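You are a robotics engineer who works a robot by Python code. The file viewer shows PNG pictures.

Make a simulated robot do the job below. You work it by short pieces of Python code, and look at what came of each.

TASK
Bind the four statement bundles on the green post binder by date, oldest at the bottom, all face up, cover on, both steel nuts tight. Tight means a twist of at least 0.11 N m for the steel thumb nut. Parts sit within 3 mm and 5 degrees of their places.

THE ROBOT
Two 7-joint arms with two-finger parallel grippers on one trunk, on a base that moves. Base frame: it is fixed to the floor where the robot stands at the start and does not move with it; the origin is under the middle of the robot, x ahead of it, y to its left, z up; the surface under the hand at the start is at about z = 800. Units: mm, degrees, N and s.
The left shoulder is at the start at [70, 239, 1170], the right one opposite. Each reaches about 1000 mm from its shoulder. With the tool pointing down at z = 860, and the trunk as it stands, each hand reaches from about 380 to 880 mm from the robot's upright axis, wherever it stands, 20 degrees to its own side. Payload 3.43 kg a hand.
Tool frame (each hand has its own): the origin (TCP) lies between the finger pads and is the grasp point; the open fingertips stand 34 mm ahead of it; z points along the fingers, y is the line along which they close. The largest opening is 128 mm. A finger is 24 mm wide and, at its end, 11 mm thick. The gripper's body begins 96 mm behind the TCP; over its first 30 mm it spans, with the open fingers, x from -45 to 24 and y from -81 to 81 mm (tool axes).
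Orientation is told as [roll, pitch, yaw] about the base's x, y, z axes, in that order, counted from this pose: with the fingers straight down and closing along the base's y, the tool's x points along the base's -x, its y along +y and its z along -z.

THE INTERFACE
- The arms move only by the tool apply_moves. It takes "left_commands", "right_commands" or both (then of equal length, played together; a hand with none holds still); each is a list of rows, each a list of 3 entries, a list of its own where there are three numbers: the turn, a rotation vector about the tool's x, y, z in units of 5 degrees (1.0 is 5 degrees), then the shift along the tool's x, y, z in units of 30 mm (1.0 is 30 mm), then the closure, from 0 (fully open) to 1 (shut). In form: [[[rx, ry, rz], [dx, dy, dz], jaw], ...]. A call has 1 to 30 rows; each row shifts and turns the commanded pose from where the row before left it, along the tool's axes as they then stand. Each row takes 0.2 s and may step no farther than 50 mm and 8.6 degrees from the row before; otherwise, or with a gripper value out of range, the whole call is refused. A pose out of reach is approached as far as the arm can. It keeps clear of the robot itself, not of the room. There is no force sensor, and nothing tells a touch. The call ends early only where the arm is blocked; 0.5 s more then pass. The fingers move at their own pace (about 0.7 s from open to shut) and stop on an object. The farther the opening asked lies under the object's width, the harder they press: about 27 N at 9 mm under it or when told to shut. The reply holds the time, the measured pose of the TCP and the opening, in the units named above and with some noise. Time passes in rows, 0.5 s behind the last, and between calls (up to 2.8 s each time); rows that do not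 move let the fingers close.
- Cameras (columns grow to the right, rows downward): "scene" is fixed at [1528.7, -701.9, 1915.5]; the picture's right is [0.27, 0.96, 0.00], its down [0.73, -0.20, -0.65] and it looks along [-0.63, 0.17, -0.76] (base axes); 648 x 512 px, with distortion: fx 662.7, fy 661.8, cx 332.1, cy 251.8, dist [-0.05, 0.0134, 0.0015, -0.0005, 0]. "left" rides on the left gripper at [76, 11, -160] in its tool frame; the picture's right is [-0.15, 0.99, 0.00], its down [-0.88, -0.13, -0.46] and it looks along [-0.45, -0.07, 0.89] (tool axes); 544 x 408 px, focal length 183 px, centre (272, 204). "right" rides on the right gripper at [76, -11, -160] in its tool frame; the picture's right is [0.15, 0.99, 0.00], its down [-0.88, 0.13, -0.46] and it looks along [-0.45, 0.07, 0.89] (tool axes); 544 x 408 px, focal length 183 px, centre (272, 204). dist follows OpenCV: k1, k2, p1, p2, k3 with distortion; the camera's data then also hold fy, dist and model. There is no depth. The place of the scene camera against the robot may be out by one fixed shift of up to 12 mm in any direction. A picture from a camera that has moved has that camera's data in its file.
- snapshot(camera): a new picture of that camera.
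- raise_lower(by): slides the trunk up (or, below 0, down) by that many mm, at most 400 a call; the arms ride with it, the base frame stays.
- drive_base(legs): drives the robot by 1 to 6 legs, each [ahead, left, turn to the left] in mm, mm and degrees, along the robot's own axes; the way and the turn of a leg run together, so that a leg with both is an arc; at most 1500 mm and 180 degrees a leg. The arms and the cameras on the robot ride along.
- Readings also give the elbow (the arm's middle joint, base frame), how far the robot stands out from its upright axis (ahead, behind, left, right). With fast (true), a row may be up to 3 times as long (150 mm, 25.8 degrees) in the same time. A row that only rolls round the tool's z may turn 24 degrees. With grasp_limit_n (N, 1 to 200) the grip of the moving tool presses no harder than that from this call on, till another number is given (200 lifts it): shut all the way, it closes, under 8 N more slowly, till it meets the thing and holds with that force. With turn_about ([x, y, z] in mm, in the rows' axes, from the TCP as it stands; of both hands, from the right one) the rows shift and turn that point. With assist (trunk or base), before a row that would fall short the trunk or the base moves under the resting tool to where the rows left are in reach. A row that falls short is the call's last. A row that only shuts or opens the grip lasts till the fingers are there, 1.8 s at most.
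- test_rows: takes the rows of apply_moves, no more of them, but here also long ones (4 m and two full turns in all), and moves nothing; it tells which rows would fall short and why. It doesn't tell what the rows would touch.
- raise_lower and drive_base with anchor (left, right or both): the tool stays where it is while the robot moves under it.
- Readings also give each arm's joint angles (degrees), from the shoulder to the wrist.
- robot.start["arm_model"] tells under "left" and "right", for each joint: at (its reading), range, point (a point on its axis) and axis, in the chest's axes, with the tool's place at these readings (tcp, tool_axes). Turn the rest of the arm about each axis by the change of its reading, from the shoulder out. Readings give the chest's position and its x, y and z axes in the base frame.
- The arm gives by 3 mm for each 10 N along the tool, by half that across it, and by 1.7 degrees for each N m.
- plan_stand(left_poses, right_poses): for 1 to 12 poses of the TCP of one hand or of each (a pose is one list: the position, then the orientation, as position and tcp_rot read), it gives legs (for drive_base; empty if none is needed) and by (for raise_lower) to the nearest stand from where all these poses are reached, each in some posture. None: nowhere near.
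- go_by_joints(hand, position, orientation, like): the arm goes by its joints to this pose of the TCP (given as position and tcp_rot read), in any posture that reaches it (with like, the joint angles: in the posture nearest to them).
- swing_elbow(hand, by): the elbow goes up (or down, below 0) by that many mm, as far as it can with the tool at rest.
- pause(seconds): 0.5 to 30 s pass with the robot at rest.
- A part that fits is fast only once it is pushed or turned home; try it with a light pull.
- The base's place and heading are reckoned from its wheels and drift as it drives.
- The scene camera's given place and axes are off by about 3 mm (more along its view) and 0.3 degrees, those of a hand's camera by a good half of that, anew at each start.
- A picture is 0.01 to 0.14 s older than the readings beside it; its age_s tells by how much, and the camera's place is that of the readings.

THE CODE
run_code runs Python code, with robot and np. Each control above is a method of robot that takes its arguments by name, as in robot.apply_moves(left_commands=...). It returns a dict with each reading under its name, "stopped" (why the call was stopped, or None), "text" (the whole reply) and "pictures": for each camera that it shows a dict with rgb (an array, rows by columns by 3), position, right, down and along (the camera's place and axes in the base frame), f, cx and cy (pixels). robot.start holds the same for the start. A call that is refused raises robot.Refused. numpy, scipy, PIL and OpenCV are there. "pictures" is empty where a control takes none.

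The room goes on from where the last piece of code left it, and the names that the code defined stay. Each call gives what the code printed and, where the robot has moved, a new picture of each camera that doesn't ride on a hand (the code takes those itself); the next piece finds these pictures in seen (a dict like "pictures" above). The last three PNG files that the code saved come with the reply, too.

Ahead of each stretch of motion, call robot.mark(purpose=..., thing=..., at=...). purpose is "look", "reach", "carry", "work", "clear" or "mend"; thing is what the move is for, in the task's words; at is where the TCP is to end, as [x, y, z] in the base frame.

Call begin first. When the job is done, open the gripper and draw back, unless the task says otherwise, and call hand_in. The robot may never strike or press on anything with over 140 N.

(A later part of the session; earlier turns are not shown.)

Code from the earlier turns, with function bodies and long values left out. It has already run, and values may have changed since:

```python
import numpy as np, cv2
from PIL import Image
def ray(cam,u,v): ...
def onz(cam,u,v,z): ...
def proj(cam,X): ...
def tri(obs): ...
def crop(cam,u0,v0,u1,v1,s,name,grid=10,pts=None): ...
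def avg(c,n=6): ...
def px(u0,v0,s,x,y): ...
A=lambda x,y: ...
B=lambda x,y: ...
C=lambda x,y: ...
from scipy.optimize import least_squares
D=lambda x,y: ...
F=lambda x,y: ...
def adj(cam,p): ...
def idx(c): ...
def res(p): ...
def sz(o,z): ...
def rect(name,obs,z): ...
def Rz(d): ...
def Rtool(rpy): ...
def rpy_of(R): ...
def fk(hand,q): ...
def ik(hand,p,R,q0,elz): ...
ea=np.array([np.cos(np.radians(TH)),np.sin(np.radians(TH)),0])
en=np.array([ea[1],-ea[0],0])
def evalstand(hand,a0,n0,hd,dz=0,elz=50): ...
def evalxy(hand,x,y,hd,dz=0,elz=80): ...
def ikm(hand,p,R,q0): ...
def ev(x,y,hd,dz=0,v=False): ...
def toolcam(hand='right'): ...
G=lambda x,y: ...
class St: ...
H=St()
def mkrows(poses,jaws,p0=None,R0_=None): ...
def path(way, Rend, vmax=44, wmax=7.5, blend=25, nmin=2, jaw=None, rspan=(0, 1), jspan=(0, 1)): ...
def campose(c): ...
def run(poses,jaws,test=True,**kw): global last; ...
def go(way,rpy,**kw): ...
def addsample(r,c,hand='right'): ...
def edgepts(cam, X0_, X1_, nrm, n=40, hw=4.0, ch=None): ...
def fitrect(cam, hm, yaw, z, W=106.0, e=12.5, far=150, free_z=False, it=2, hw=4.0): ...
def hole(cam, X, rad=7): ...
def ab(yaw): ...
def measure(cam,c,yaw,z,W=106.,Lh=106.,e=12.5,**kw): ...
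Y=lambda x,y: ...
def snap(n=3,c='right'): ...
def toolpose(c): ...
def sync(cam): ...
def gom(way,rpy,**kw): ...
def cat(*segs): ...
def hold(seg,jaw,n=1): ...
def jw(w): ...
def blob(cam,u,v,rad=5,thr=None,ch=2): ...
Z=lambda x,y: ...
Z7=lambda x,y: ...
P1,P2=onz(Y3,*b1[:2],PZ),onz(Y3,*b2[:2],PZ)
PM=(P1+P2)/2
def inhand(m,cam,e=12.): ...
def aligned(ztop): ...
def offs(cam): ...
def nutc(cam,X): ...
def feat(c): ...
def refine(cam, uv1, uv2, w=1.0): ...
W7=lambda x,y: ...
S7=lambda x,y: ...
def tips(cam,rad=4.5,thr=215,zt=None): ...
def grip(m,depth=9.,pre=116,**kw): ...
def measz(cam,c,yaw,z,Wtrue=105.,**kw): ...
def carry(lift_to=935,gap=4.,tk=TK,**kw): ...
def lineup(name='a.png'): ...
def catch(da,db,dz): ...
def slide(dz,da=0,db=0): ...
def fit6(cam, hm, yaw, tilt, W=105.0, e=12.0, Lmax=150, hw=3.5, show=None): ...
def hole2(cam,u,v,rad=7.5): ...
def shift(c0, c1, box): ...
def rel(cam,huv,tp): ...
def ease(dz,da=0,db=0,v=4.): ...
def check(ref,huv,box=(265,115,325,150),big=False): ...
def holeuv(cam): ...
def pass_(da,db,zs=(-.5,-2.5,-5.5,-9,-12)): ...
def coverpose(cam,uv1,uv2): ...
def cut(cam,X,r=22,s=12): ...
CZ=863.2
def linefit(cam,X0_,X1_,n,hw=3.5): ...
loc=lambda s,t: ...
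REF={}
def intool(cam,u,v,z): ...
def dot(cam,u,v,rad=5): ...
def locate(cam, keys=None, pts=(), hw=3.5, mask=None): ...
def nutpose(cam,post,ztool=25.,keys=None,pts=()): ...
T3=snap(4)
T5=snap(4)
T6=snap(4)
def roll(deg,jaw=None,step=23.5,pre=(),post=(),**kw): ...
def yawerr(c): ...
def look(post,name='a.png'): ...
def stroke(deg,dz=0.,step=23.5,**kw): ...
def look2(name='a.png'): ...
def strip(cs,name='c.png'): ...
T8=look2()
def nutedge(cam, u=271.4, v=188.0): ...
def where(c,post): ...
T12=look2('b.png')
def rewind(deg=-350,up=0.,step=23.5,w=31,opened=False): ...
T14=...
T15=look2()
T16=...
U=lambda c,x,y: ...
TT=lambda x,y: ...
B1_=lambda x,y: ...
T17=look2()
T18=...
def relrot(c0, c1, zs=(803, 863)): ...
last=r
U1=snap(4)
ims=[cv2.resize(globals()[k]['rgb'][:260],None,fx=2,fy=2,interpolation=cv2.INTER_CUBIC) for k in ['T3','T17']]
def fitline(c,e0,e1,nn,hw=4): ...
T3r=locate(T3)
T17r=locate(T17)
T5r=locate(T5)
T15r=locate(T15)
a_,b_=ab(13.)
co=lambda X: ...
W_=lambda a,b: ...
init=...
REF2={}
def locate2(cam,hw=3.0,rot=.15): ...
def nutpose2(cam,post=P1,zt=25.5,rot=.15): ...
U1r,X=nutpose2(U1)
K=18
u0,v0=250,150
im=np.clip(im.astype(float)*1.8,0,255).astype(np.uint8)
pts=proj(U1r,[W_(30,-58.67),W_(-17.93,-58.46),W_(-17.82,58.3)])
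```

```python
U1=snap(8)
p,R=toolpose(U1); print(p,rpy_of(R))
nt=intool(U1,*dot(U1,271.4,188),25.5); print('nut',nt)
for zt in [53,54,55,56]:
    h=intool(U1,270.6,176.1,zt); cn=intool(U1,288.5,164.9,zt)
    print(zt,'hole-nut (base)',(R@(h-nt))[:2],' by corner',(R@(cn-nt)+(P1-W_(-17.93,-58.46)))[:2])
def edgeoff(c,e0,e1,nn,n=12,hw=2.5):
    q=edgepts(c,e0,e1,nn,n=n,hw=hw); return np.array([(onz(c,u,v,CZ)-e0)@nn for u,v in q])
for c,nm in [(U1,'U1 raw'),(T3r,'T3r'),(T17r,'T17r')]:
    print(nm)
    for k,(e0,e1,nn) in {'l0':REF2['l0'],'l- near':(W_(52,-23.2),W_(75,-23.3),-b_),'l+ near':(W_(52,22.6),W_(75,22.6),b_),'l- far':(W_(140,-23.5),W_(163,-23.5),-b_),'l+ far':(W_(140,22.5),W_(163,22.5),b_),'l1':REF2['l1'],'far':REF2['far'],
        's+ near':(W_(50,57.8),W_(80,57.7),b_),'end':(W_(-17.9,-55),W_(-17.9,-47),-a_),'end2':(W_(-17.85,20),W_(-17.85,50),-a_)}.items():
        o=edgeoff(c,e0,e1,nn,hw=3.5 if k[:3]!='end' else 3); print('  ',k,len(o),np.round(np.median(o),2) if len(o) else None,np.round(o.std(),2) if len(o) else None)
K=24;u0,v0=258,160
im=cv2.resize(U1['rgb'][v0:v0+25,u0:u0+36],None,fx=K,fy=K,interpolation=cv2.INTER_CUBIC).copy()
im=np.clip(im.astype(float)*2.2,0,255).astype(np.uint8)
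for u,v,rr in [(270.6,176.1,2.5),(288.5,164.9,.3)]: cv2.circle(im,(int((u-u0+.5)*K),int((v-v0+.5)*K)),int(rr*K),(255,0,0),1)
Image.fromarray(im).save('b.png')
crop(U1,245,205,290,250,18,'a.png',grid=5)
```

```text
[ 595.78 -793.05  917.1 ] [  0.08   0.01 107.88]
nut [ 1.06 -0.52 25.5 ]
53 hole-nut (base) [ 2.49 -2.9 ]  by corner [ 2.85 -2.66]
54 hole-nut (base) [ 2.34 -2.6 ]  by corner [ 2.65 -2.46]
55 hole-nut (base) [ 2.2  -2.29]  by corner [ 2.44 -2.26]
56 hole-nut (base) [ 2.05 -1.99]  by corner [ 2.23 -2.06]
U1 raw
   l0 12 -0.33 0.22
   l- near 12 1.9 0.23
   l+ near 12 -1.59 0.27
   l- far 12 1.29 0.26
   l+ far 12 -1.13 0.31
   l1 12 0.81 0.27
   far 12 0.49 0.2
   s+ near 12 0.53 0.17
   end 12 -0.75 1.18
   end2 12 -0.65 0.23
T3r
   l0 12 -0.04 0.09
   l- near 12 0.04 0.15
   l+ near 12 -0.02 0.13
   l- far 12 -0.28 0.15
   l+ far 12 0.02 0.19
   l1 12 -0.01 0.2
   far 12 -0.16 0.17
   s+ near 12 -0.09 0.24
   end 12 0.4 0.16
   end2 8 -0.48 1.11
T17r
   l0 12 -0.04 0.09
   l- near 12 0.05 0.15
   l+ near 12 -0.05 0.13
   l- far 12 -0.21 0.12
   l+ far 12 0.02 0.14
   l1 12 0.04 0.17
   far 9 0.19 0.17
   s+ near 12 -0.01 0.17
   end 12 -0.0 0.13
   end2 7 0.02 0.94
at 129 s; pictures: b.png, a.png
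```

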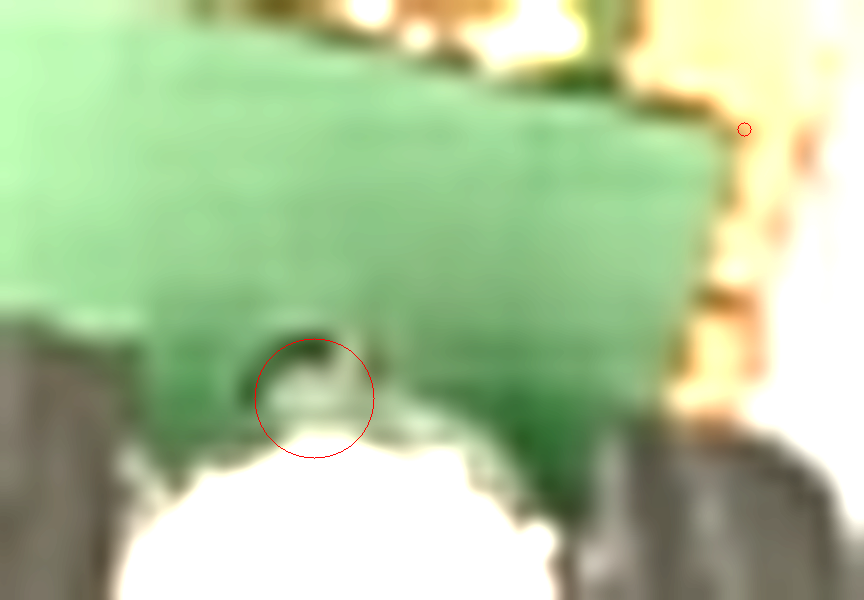

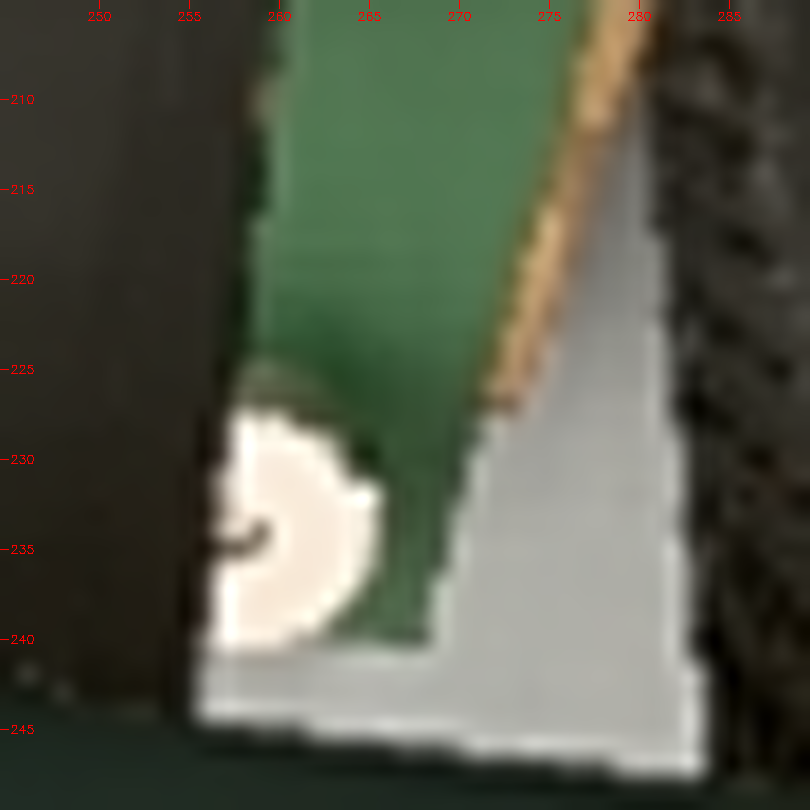

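```python
r=run([(H.p+[2.0,-2.3,-1.0],H.R)],[1.])
U2=snap(8)
def near(c,name='b.png'):
    p,R=toolpose(c); print('tool',p,rpy_of(R)); nt=intool(c,*dot(c,271.4,188),25.5); X=p+R@nt; print('nut in hand',nt,'top',X[2],'rim',nutedge(c))
    o={}
    for k,(e0,e1,nn) in {'l0':REF2['l0'],'l- near':(W_(52,-23.2),W_(75,-23.3),-b_),'l+ near':(W_(52,22.6),W_(75,22.6),b_),'l1':REF2['l1'],'end':(W_(-17.9,-55),W_(-17.9,-47),-a_),'end2':(W_(-17.85,20),W_(-17.85,50),-a_)}.items():
        q=edgeoff(c,e0,e1,nn,hw=3.5 if k[:3]!='end' else 3); o[k]=round(float(np.median(q)),2) if len(q) else None
    print(o)
    sa=-(o['l0']+o['end2'])/2; sb=(o['l+ near']-o['l- near'])/2
    print('post - nut by label/end',(P1+sa*a_+sb*b_-X)[:2])
    K=24;u0,v0=256,158
    im=cv2.resize(c['rgb'][v0:v0+40,u0:u0+40],None,fx=K,fy=K,interpolation=cv2.INTER_CUBIC).copy()
    im=(255*np.clip(im/255.*1.3,0,1)**.6).astype(np.uint8)
    # where hole and corner would be seen if the post were on the nut's axis
    off=np.r_[(X-P1)[:2],0]
    pts=proj(c,np.array([[P1[0]+3.1*np.cos(a),P1[1]+3.1*np.sin(a),CZ] for a in np.linspace(0,2*np.pi,30)])+off); cv2.polylines(im,[((pts-[u0,v0]+.5)*K).astype(np.int32)],True,(255,0,0),1)
    pts=proj(c,np.array([W_(30,-58.67),W_(-17.93,-58.46),W_(-17.82,58.3)])+off); cv2.polylines(im,[((pts-[u0,v0]+.5)*K).astype(np.int32)],False,(255,0,0),1)
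    Image.fromarray(im).save(name)
near(U1,'a.png'); near(U2,'b.png')
```

```text
t 129.3 rows 1 stopped None | pos [598.3, -794.1, 916.3] rot [0.2, -0.1, 107.8] w 19.9 | err [-2.17  2.22  2.4 ] [ 0.3  -0.17 -0.08] | q [52.9, 116.4, -80.6, 84.7, 109.0, -67.8, -142.1]
tool [ 595.78 -793.05  917.1 ] [  0.08   0.01 107.88]
nut in hand [ 1.06 -0.52 25.5 ] top 891.6035168685041 rim [ 1.43 -0.54 10.2 ]
{'l0': -0.33, 'l- near': 1.9, 'l+ near': -1.59, 'l1': 0.81, 'end': -0.75, 'end2': -0.65}
post - nut by label/end [ 1.61 -2.03]
tool [ 598.1  -795.42  915.61] [  0.15  -0.13 107.84]
nut in hand [ 1.02 -0.45 25.5 ] top 890.1028652528533 rim [ 1.43 -0.53 10.21]
{'l0': -0.92, 'l- near': 1.91, 'l+ near': -1.48, 'l1': 1.0, 'end': 1.23, 'end2': -0.98}
post - nut by label/end [-0.14  0.42]
at 129 s; pictures: scene, a.png, b.png
```

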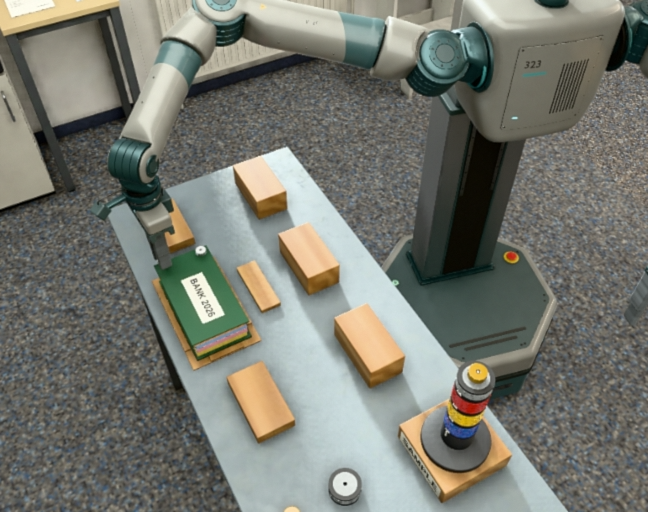

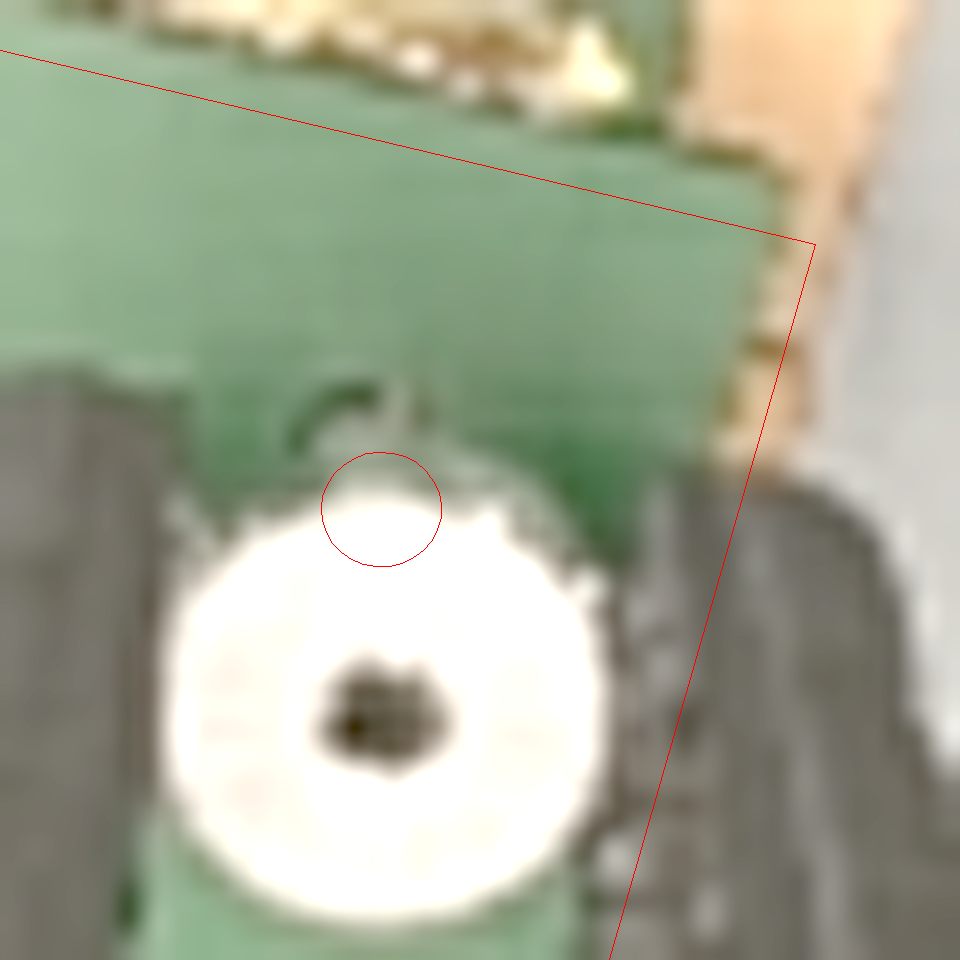

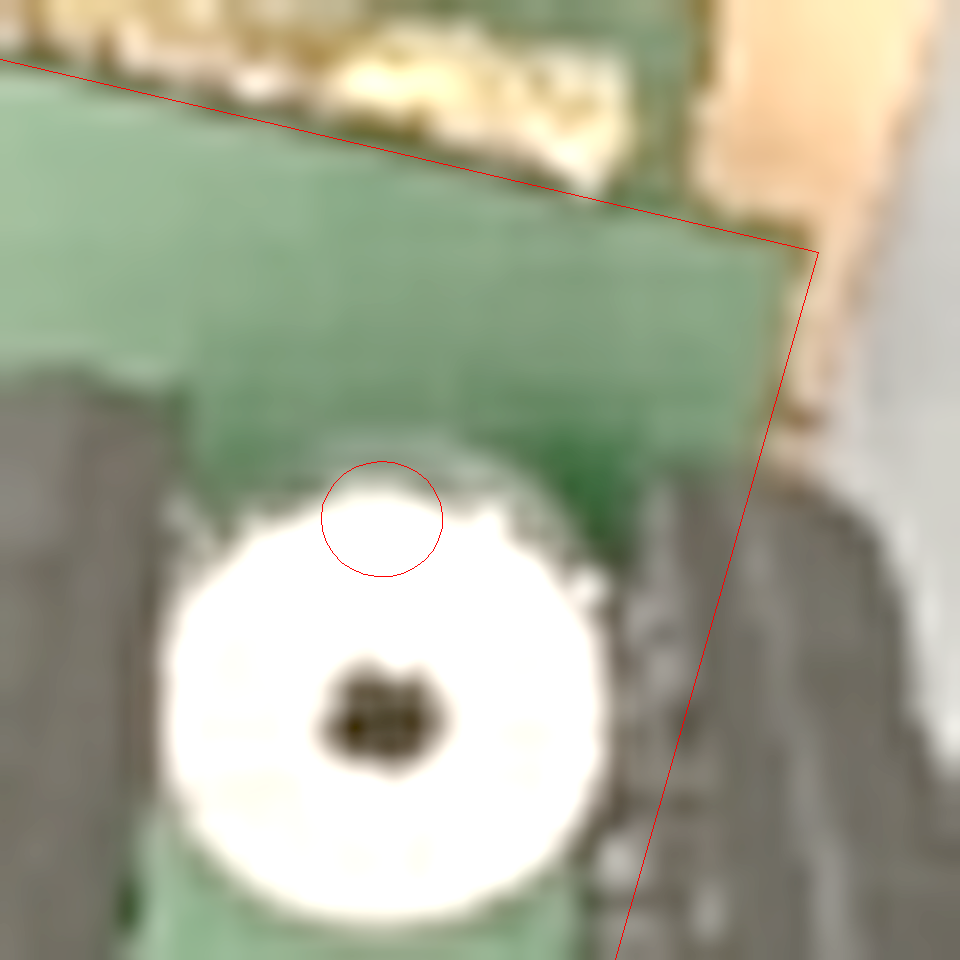

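```python
r=run([(H.p+[0,0,-3],H.R),(H.p+[0,0,-7.],H.R)],[1.,1.])
U3=snap(6); near(U3,'b.png')
```

```text
t 130.2 rows 2 stopped None | pos [598.9, -794.9, 909.3] rot [0.2, -0.1, 107.8] w 19.9 | err [-1.57  1.42  2.4 ] [ 0.3  -0.17 -0.08] | q [53.0, 116.0, -81.4, 84.5, 109.0, -67.1, -142.2]
tool [ 598.82 -796.62  909.94] [  0.15  -0.08 107.8 ]
nut in hand [ 1.07 -0.45 25.5 ] top 884.4354366161436 rim [ 1.42 -0.56 10.25]
{'l0': -1.33, 'l- near': 2.7, 'l+ near': -2.29, 'l1': 2.04, 'end': -0.38, 'end2': -1.34}
post - nut by label/end [-0.33  1.  ]
at 130 s; pictures: scene, b.png
```

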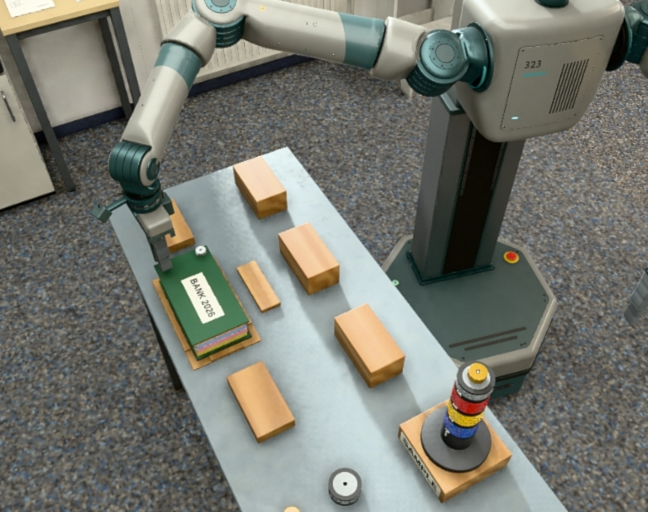

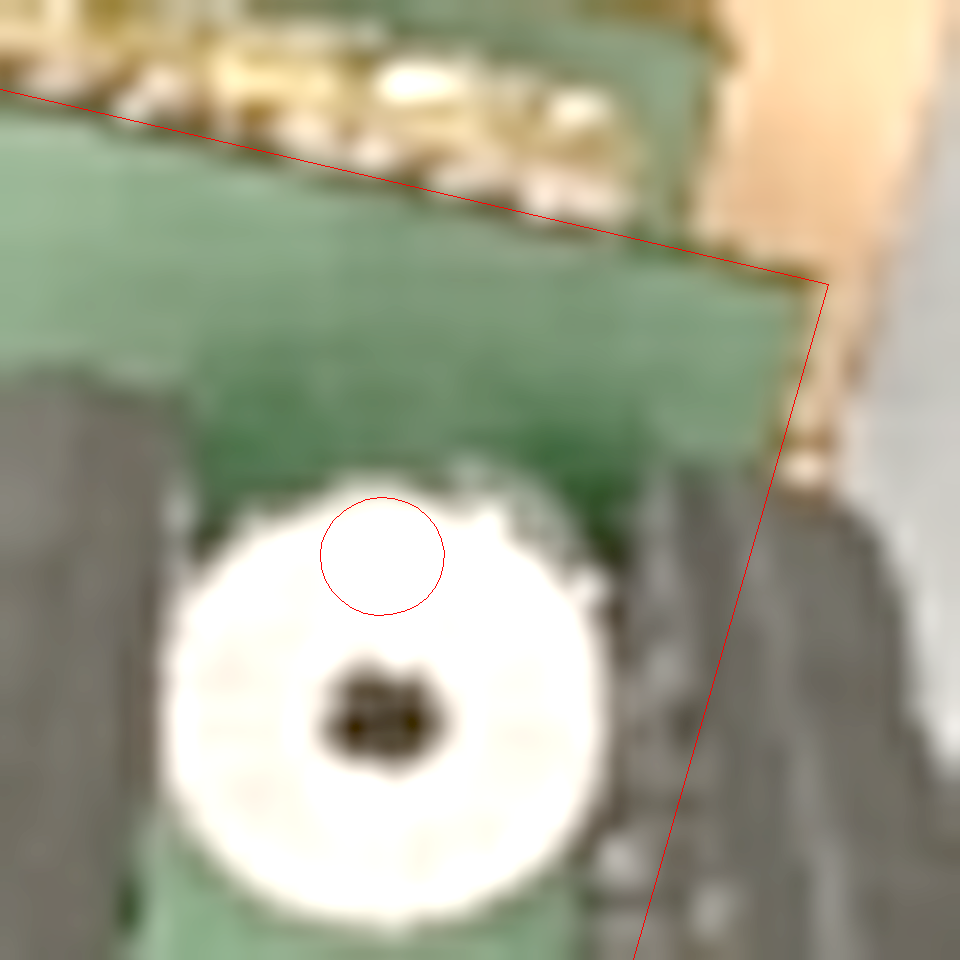

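```python
r=run([(H.p+[-.1,.2,-3.5],H.R),(H.p+[-.1,.3,-6.8],H.R)],[1.,1.])
U4=snap(6); near(U4,'b.png'); print(H.p,[l for l in last['text'].split('\n') if 'allow' in l])
x=relrot(U3,U4)
print('raw delta', np.array(U4['position'])-np.array(U3['position']))
```

```text
t 131.0 rows 2 stopped None | pos [599.1, -795.1, 904.9] rot [0.2, 0.1, 107.7] w 19.9 | err [-1.27  0.92  4.8 ] [ 0.3   0.03 -0.18] | q [53.1, 115.7, -82.1, 84.5, 108.9, -66.4, -142.1]
tool [ 598.06 -796.67  904.41] [  0.15   0.09 107.78]
nut in hand [ 0.63 -0.36 25.5 ] top 878.9150595753525 rim [ 1.49 -0.52 10.3 ]
{'l0': 0.14, 'l- near': 3.2, 'l+ near': -3.14, 'l1': -0.04, 'end': 1.54, 'end2': -0.2}
post - nut by label/end [-0.49 -0.22]
[ 600.37 -796.02  900.1 ] ["right joints allow a turn about the tool's z of: [340.0, -30.0]"]
relative camera move [-0.015, 0.554, -4.668, -0.102, -0.04, -0.042] +- 0.001 n 400 42
raw delta [-0.9  0.4 -5.3]
at 131 s; pictures: scene, b.png
```

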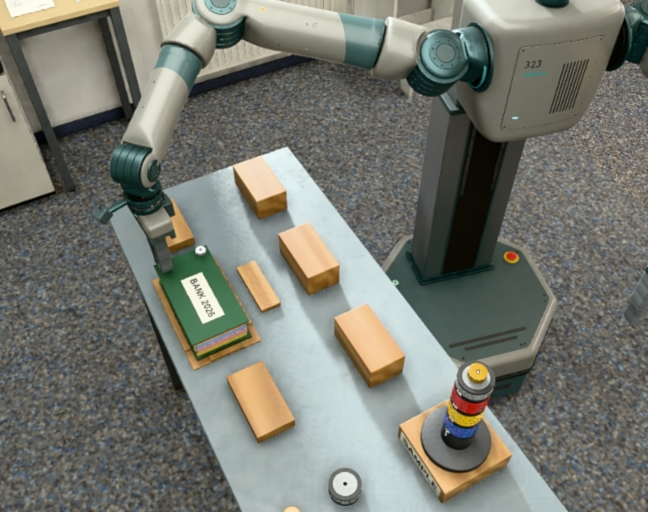

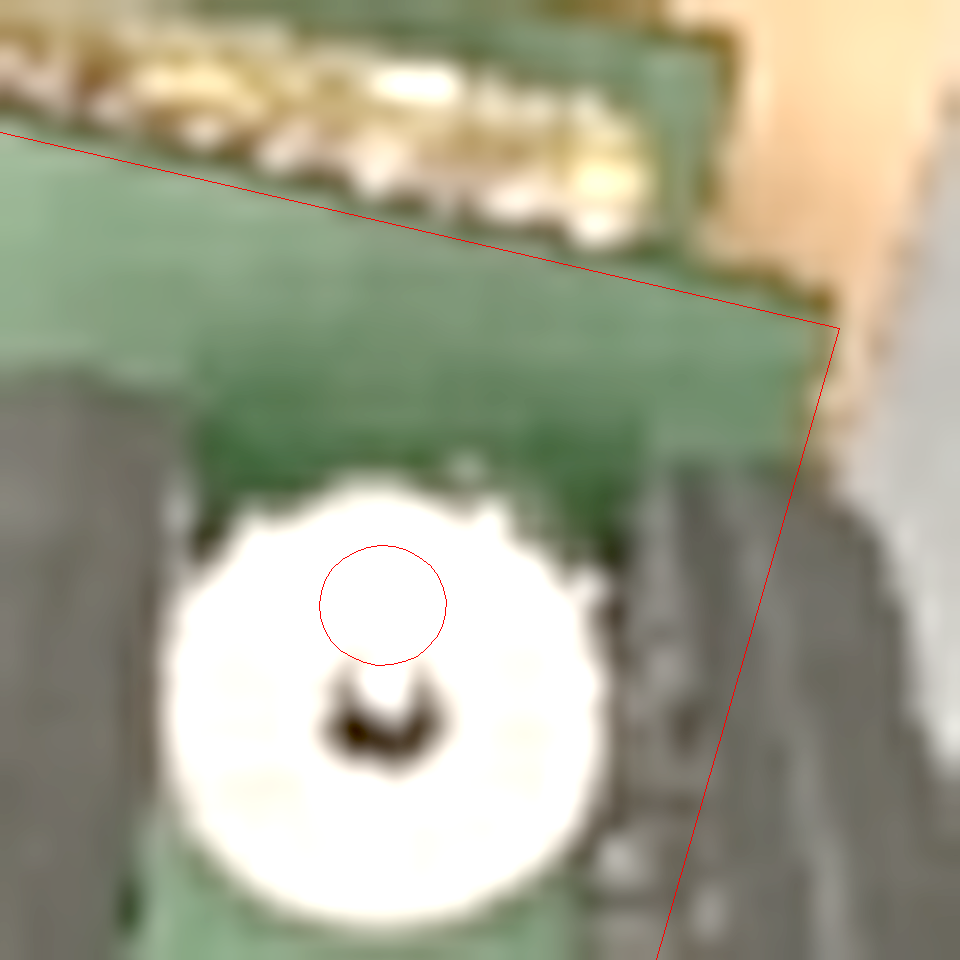

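```python
robot.mark(purpose="work",thing="second steel thumb nut: screw it down clockwise",at=[598.,-796.,903.])
r=stroke(338,dz=0)
U5=look2('a.png'); print(nutedge(U5))
```

```text
t 134.6 rows 15 stopped None | pos [598.8, -794.9, 904.1] rot [-0.4, 0.0, 129.6] w 19.8 | err [-1.57  1.12  4.  ] [-0.33 -0.11 -0.28] | q [-5.9, 123.5, -70.9, 84.2, 165.2, -40.5, 161.8]
twist: reading [ 0.33 -0.11  0.28] camera pose [ 0.17 -0.06  0.07] tool z 904.6951357901706 904.1 cmd 900.1000000000001 ['of: [10.0, -360.0]']
[ 1.47 -0.59 10.38]
at 135 s; pictures: scene, a.png
```

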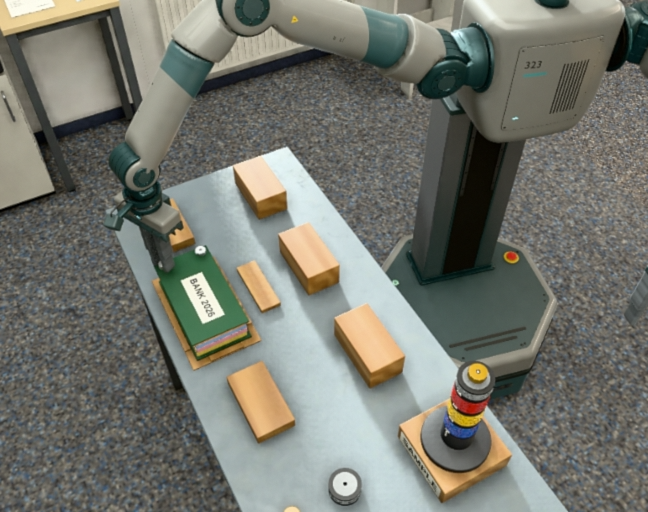

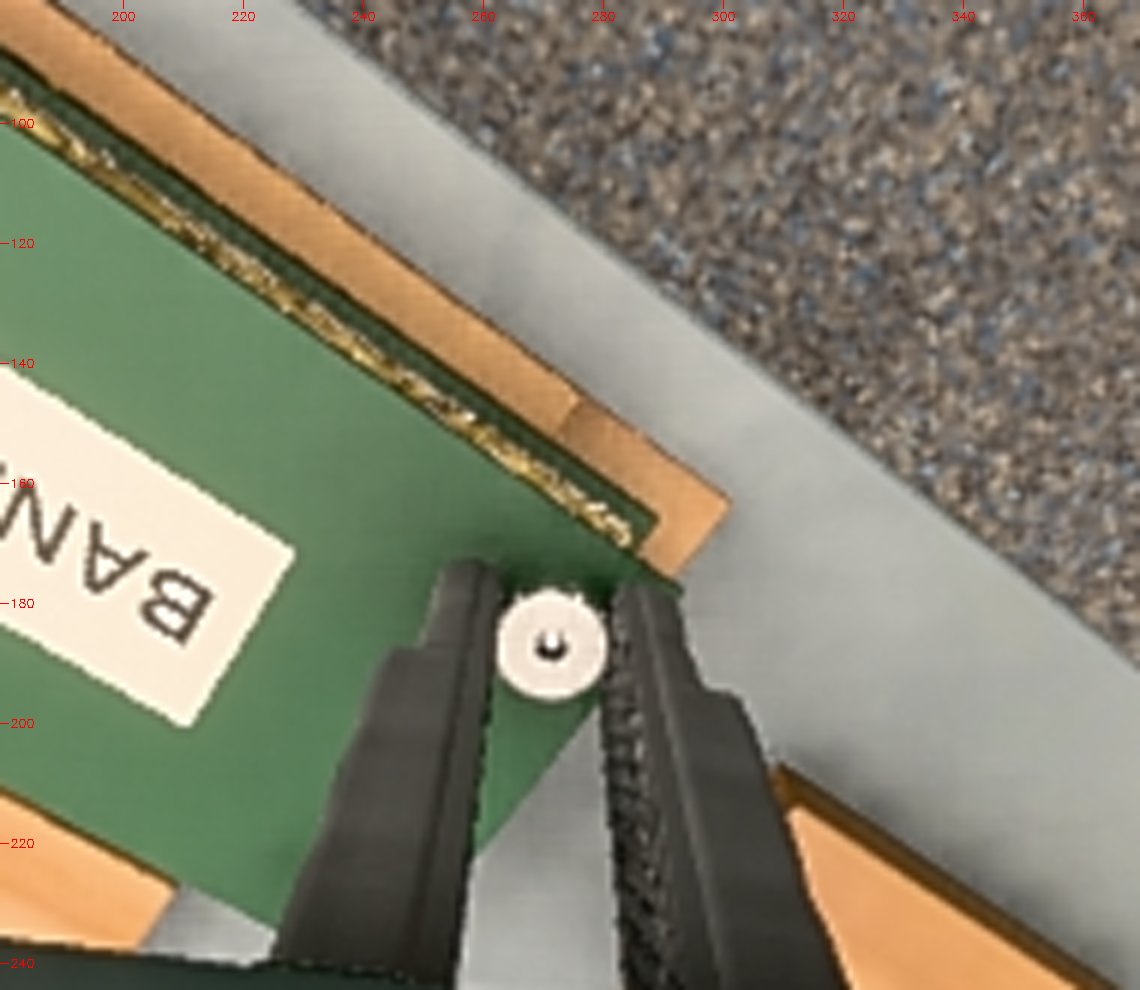

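```python
r=rewind(-350,up=.7)
print([l[-20:] for l in last['text'].split('\n') if 'allow' in l])
U6=snap(3); print(nutedge(U6),toolpose(U6)[0])
ok=r is not None and r['stopped'] is None and 18<r['right_width']<21.5 and np.linalg.norm(nutedge(U6)[:2]-[1.2,-.4])<2
if ok:
    r=stroke(345,dz=-.9)
    U7=look2('a.png'); print(nutedge(U7))
crop(U6,180,80,370,245,6,'b.png',grid=20)
```

```text
t 139.2 rows 18 stopped None | pos [598.2, -794.0, 904.0] rot [0.2, 0.1, 120.1] w 19.8 | err [-2.17  2.02  3.2 ] [0.28 0.01 0.22] | q [59.7, 115.4, -84.4, 84.5, 105.3, -69.5, -153.4]
['z of: [360.0, -20.0]']
[ 1.21 -0.45 10.39] [ 597.58 -794.8   902.7 ]
t 143.0 rows 16 stopped None | pos [598.5, -794.4, 902.6] rot [0.0, -0.1, 135.2] w 19.8 | err [-1.87  1.62  2.7 ] [ 0.06 -0.21  0.32] | q [0.6, 122.2, -71.1, 84.4, 155.1, -41.9, 163.9]
twist: reading [-0.06 -0.21 -0.32] camera pose [-0.11  0.02 -0.36] tool z 902.3308143060092 902.6 cmd 899.9000000000002 ['of: [10.0, -360.0]']
[ 1.15 -0.33 10.39]
at 143 s; pictures: scene, a.png, b.png
```

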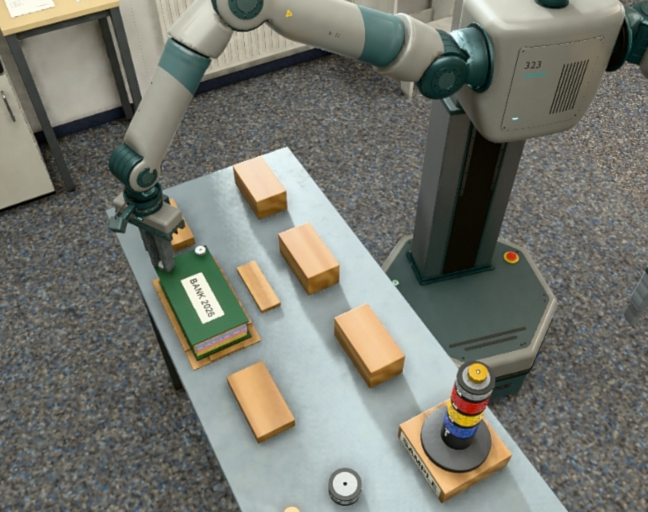

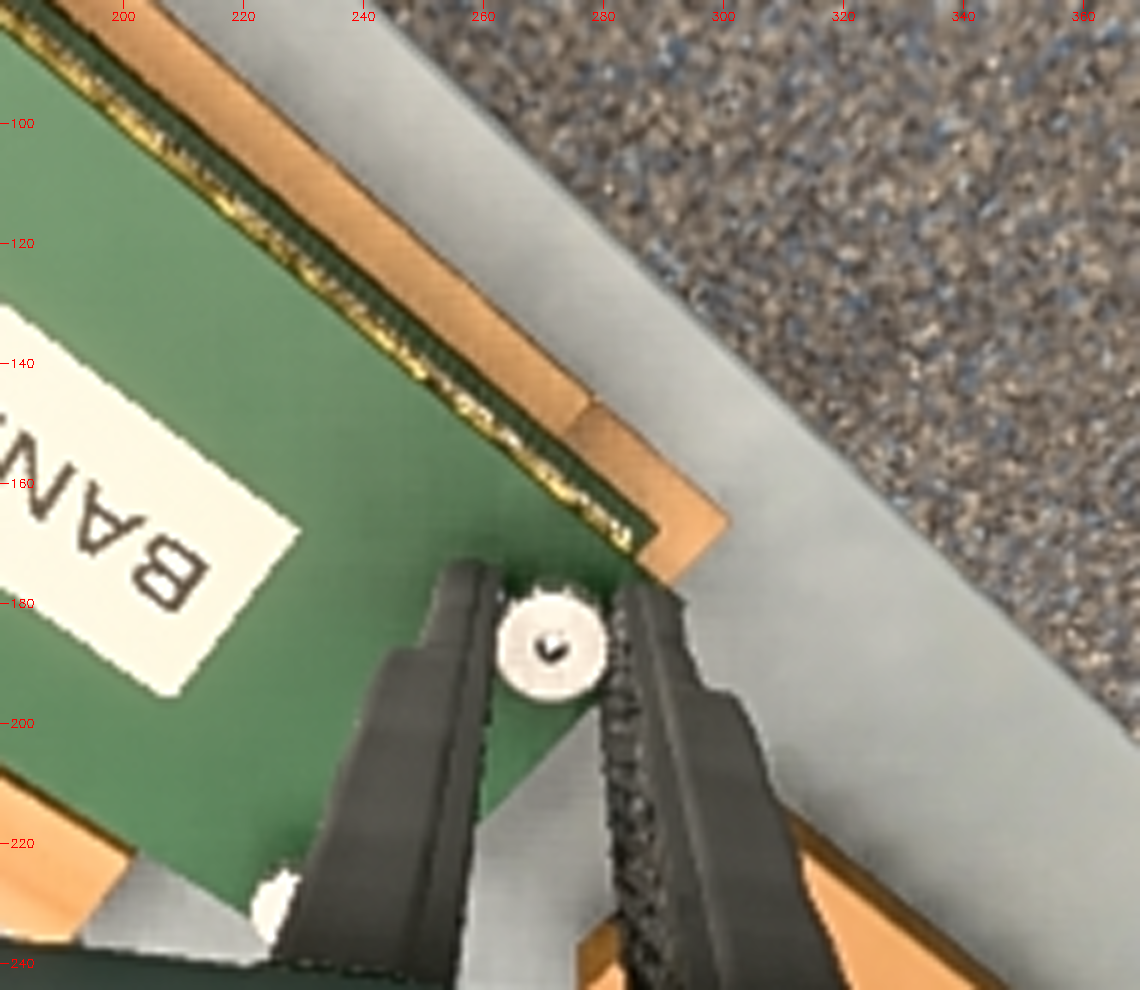

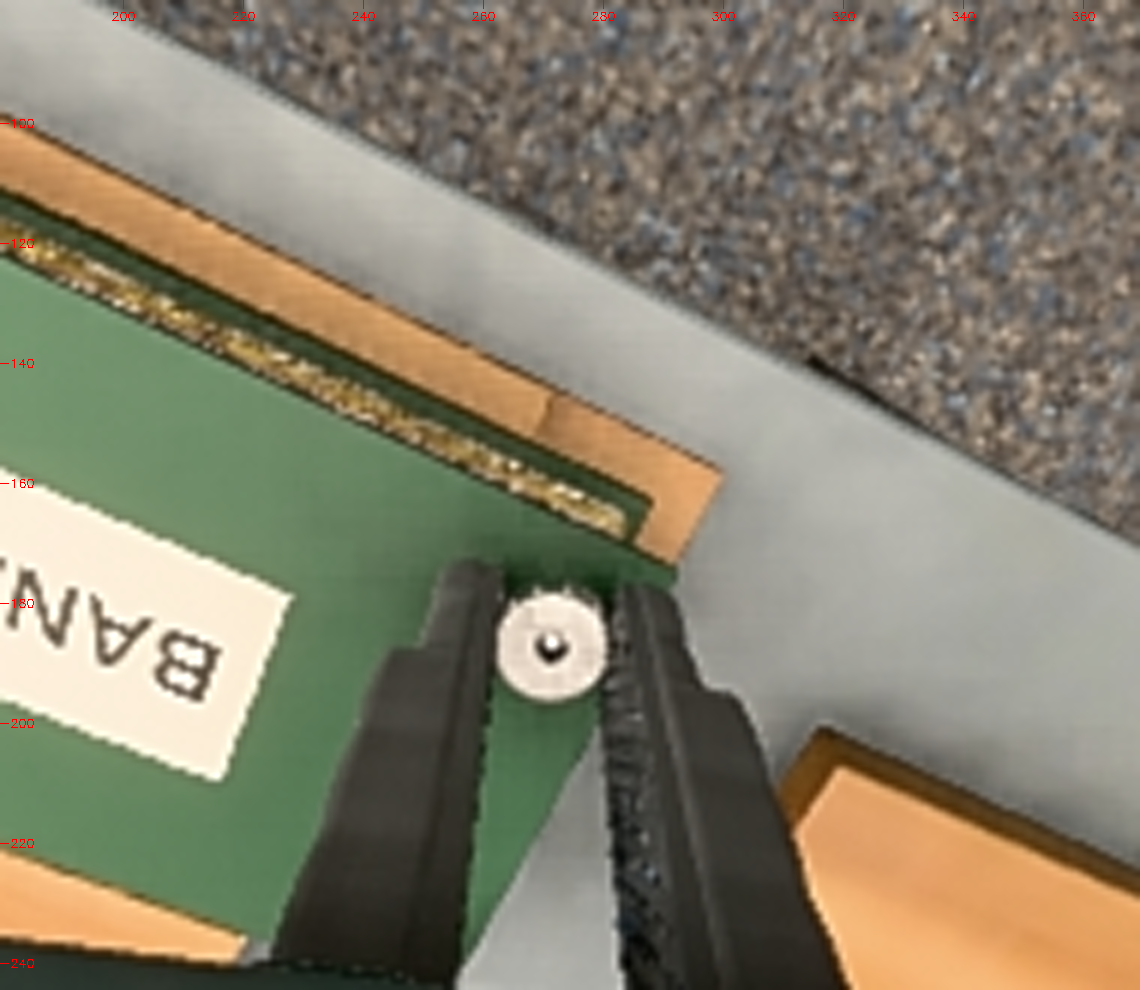

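```python
def cycle(back,up,fwd,dz):
    r=rewind(-back,up=up)
    c0=snap(3); e=nutedge(c0); print(e,toolpose(c0)[0])
    ok=r is not None and r['stopped'] is None and 18<r['right_width']<21.5 and np.linalg.norm(e[:2]-[1.2,-.4])<2
    c1=None
    if ok:
        r=stroke(fwd,dz=dz)
        c1=look2('a.png'); print(nutedge(c1))
    return c0,c1
U8,U9=cycle(350,.5,350,-.9)
```

```text
t 147.7 rows 18 stopped None | pos [598.1, -795.7, 903.8] rot [-0.1, -0.2, 124.9] w 18.7 | err [-2.27  0.32  3.4 ] [-0.02 -0.3   0.02] | q [60.1, 115.3, -84.6, 84.3, 105.5, -69.7, -158.4]
[ 1.68 -0.48 10.39] [ 598.69 -795.33  902.97]
t 151.6 rows 16 stopped None | pos [597.2, -795.4, 902.2] rot [-0.2, 0.0, 134.8] w 18.7 | err [-3.17  0.62  2.7 ] [-0.14 -0.11 -0.08] | q [1.7, 121.9, -71.3, 84.1, 154.2, -42.4, 164.6]
twist: reading [ 0.14 -0.11  0.08] camera pose [ 0.21 -0.13 -0.21] tool z 901.5754706987889 902.2 cmd 899.5000000000002 ['of: [10.0, -360.0]']
[ 1.05 -0.5  10.38]
at 152 s; pictures: scene, a.png
```

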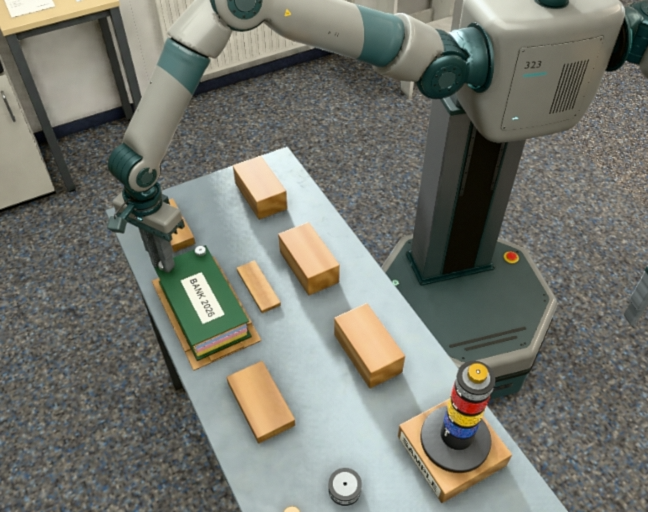

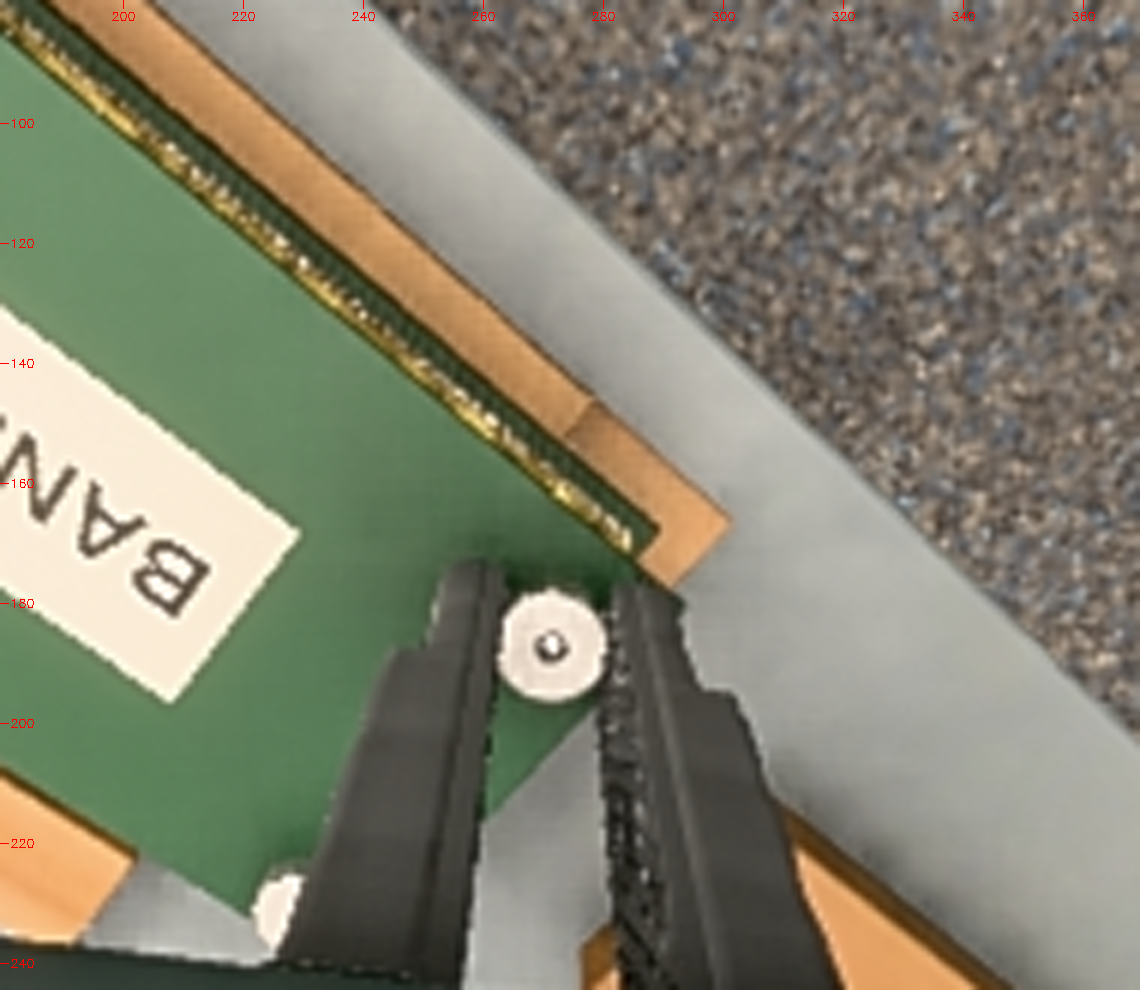

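```python
U10,U11=cycle(350,.6,350,-.9)
```

```text
t 156.2 rows 18 stopped None | pos [598.9, -794.9, 904.0] rot [-0.3, 0.1, 125.1] w 19.4 | err [-1.47  1.12  3.9 ] [-0.22  0.    0.22] | q [60.8, 115.4, -84.8, 84.2, 105.3, -69.9, -158.7]
[ 1.18 -0.61 10.42] [ 597.88 -796.31  902.85]
t 160.0 rows 16 stopped None | pos [598.5, -795.5, 902.7] rot [-0.2, 0.1, 135.2] w 18.8 | err [-1.87  0.52  3.5 ] [-0.14 -0.01  0.32] | q [2.8, 121.6, -71.5, 84.3, 152.7, -42.5, 165.5]
twist: reading [ 0.14 -0.01 -0.32] camera pose [ 0.05  0.01 -0.29] tool z 901.915706751464 902.7 cmd 899.2000000000003 ['of: [10.0, -360.0]']
[ 1.74 -0.55 10.31]
at 160 s; pictures: scene, a.png
```

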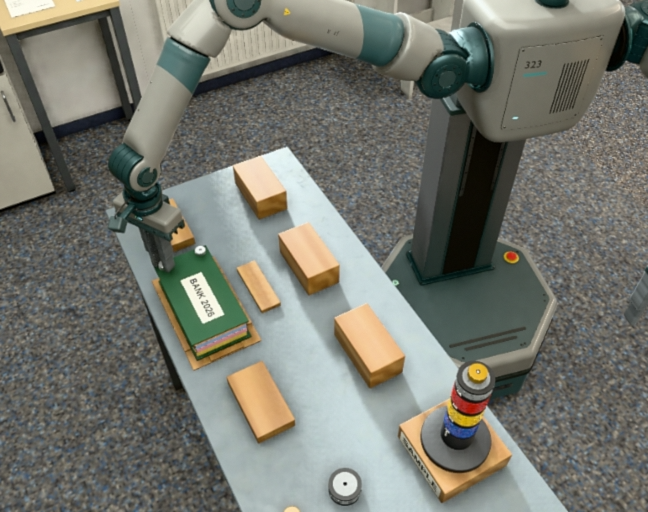

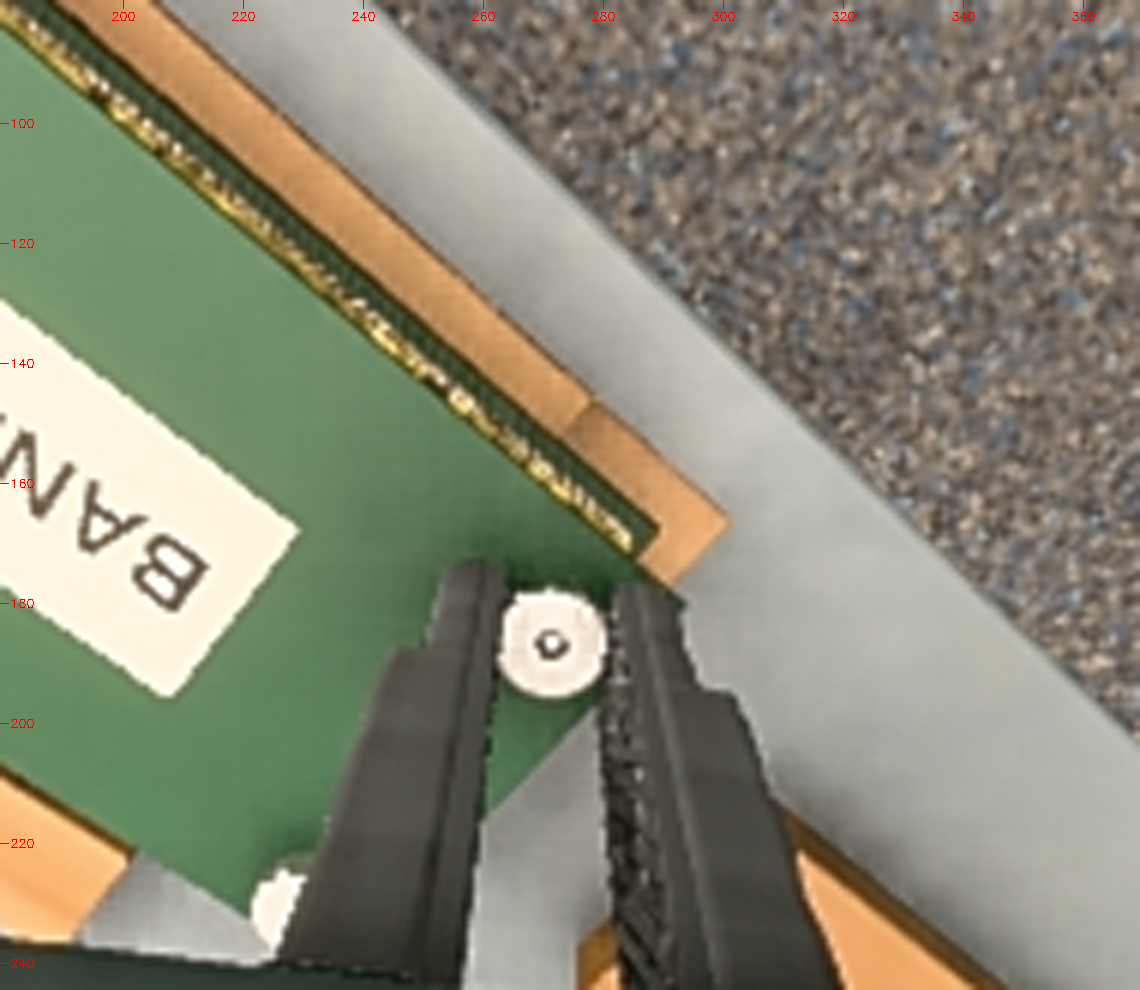

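```python
x=relrot(U9,U11); x=relrot(U7,U9)
U11b=snap(6); x=relrot(U11,U11b)
ims=[]
for c in [U4,U5,U7,U9,U10,U11]:
    ims.append(cv2.resize(c['rgb'][172:204,256:288],None,fx=12,fy=12,interpolation=cv2.INTER_CUBIC))
ims2=[]
for c in [T6,T8,T12,T14,T16,T18]:
    ims2.append(cv2.resize(c['rgb'][172:204,256:288],None,fx=12,fy=12,interpolation=cv2.INTER_CUBIC))
Image.fromarray(np.vstack([np.hstack(ims[:3]),np.hstack(ims[3:])])).save('a.png')
Image.fromarray(np.vstack([np.hstack(ims2[:3]),np.hstack(ims2[3:])])).save('b.png')
```

```text
relative camera move [-0.066, 1.177, 0.177, -0.143, 0.035, 0.295] +- 0.002 n 400 57
relative camera move [-0.826, -1.367, -0.528, 0.237, -0.221, -0.231] +- 0.002 n 400 54
relative camera move [0.026, 0.081, -0.06, -0.005, 0.002, 0.004] +- 0.0 n 400 58
at 160 s; pictures: a.png, b.png
```

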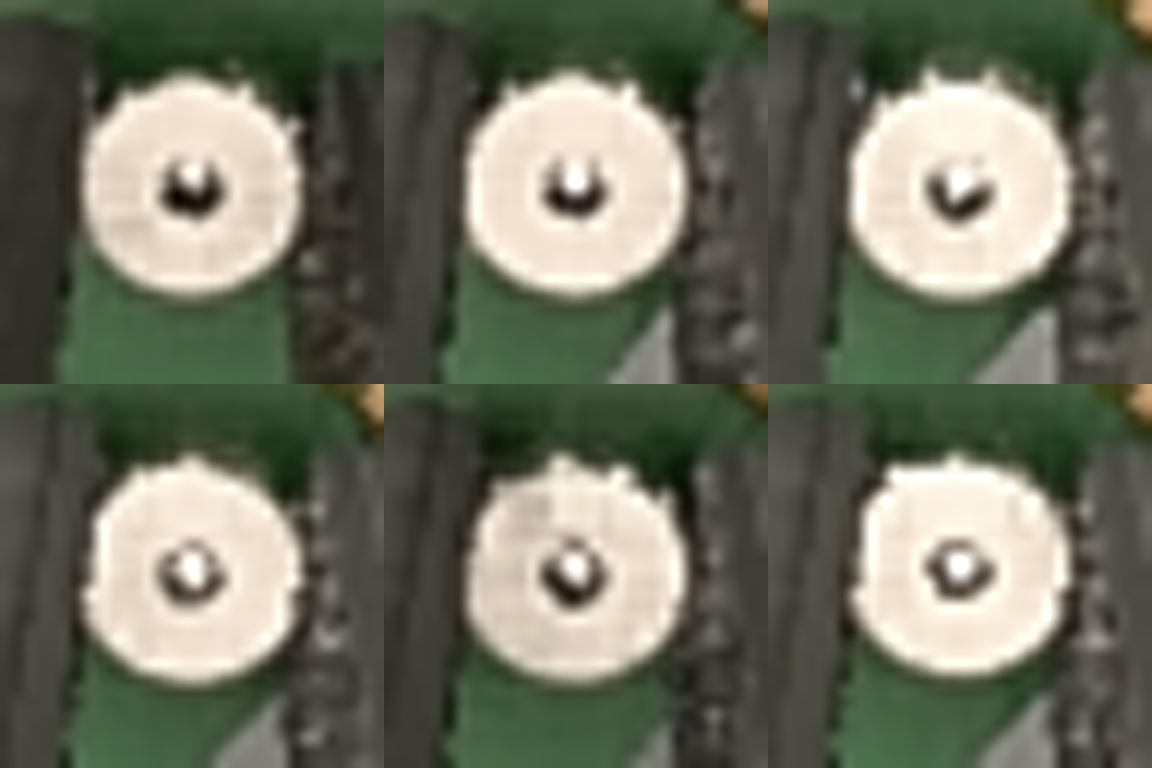

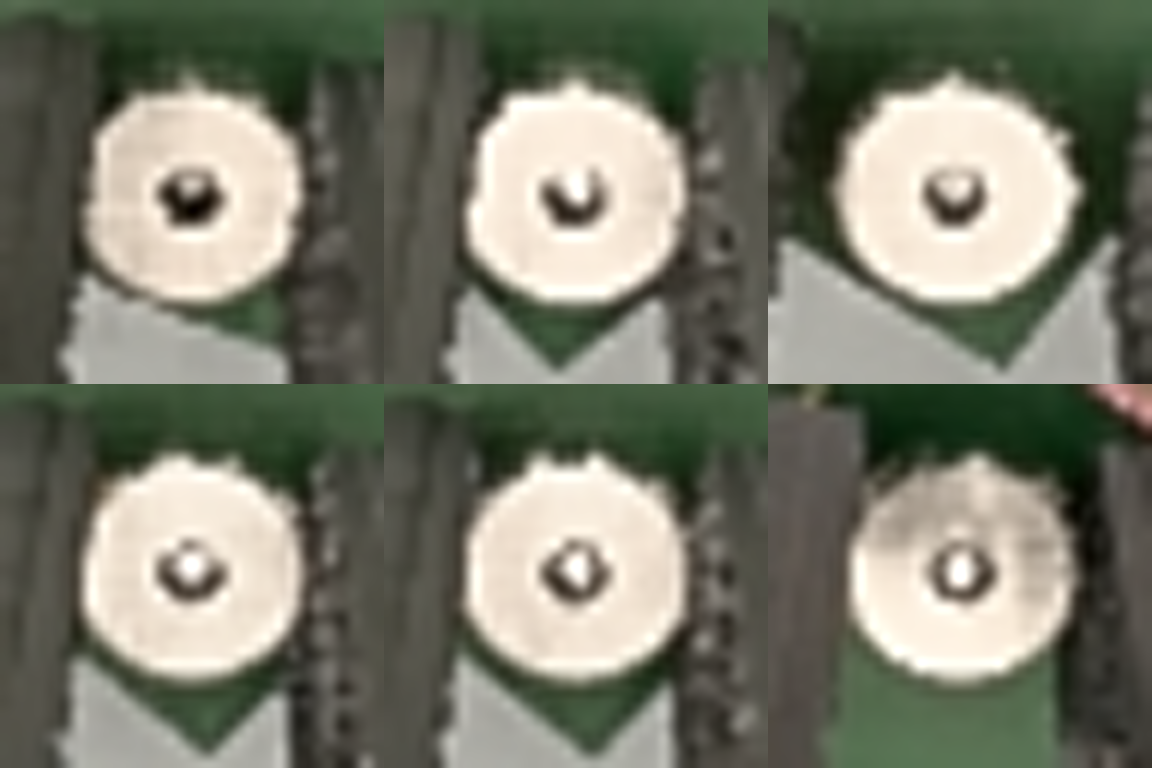

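```python
r=run([(H.p.copy(),H.R)],[jw(31)])
U12=snap(6); x=relrot(U11b,U12); print('torque',-x[5]/1.7); print(nutedge(U12))
crop(U12,180,80,370,245,6,'a.png',grid=20)
```

```text
t 160.6 rows 1 stopped None | pos [599.0, -795.9, 901.6] rot [-0.2, 0.0, 135.1] w 30.5 | err [-1.37  0.12  2.4 ] [-0.14 -0.11  0.22] | q [2.7, 121.6, -71.5, 84.1, 152.7, -42.6, 165.5]
relative camera move [0.221, -1.966, -1.239, 0.111, 0.057, -0.185] +- 0.001 n 400 57
torque 0.1090823423154061
[ 0.65 -1.06 10.59]
at 161 s; pictures: scene, a.png
```

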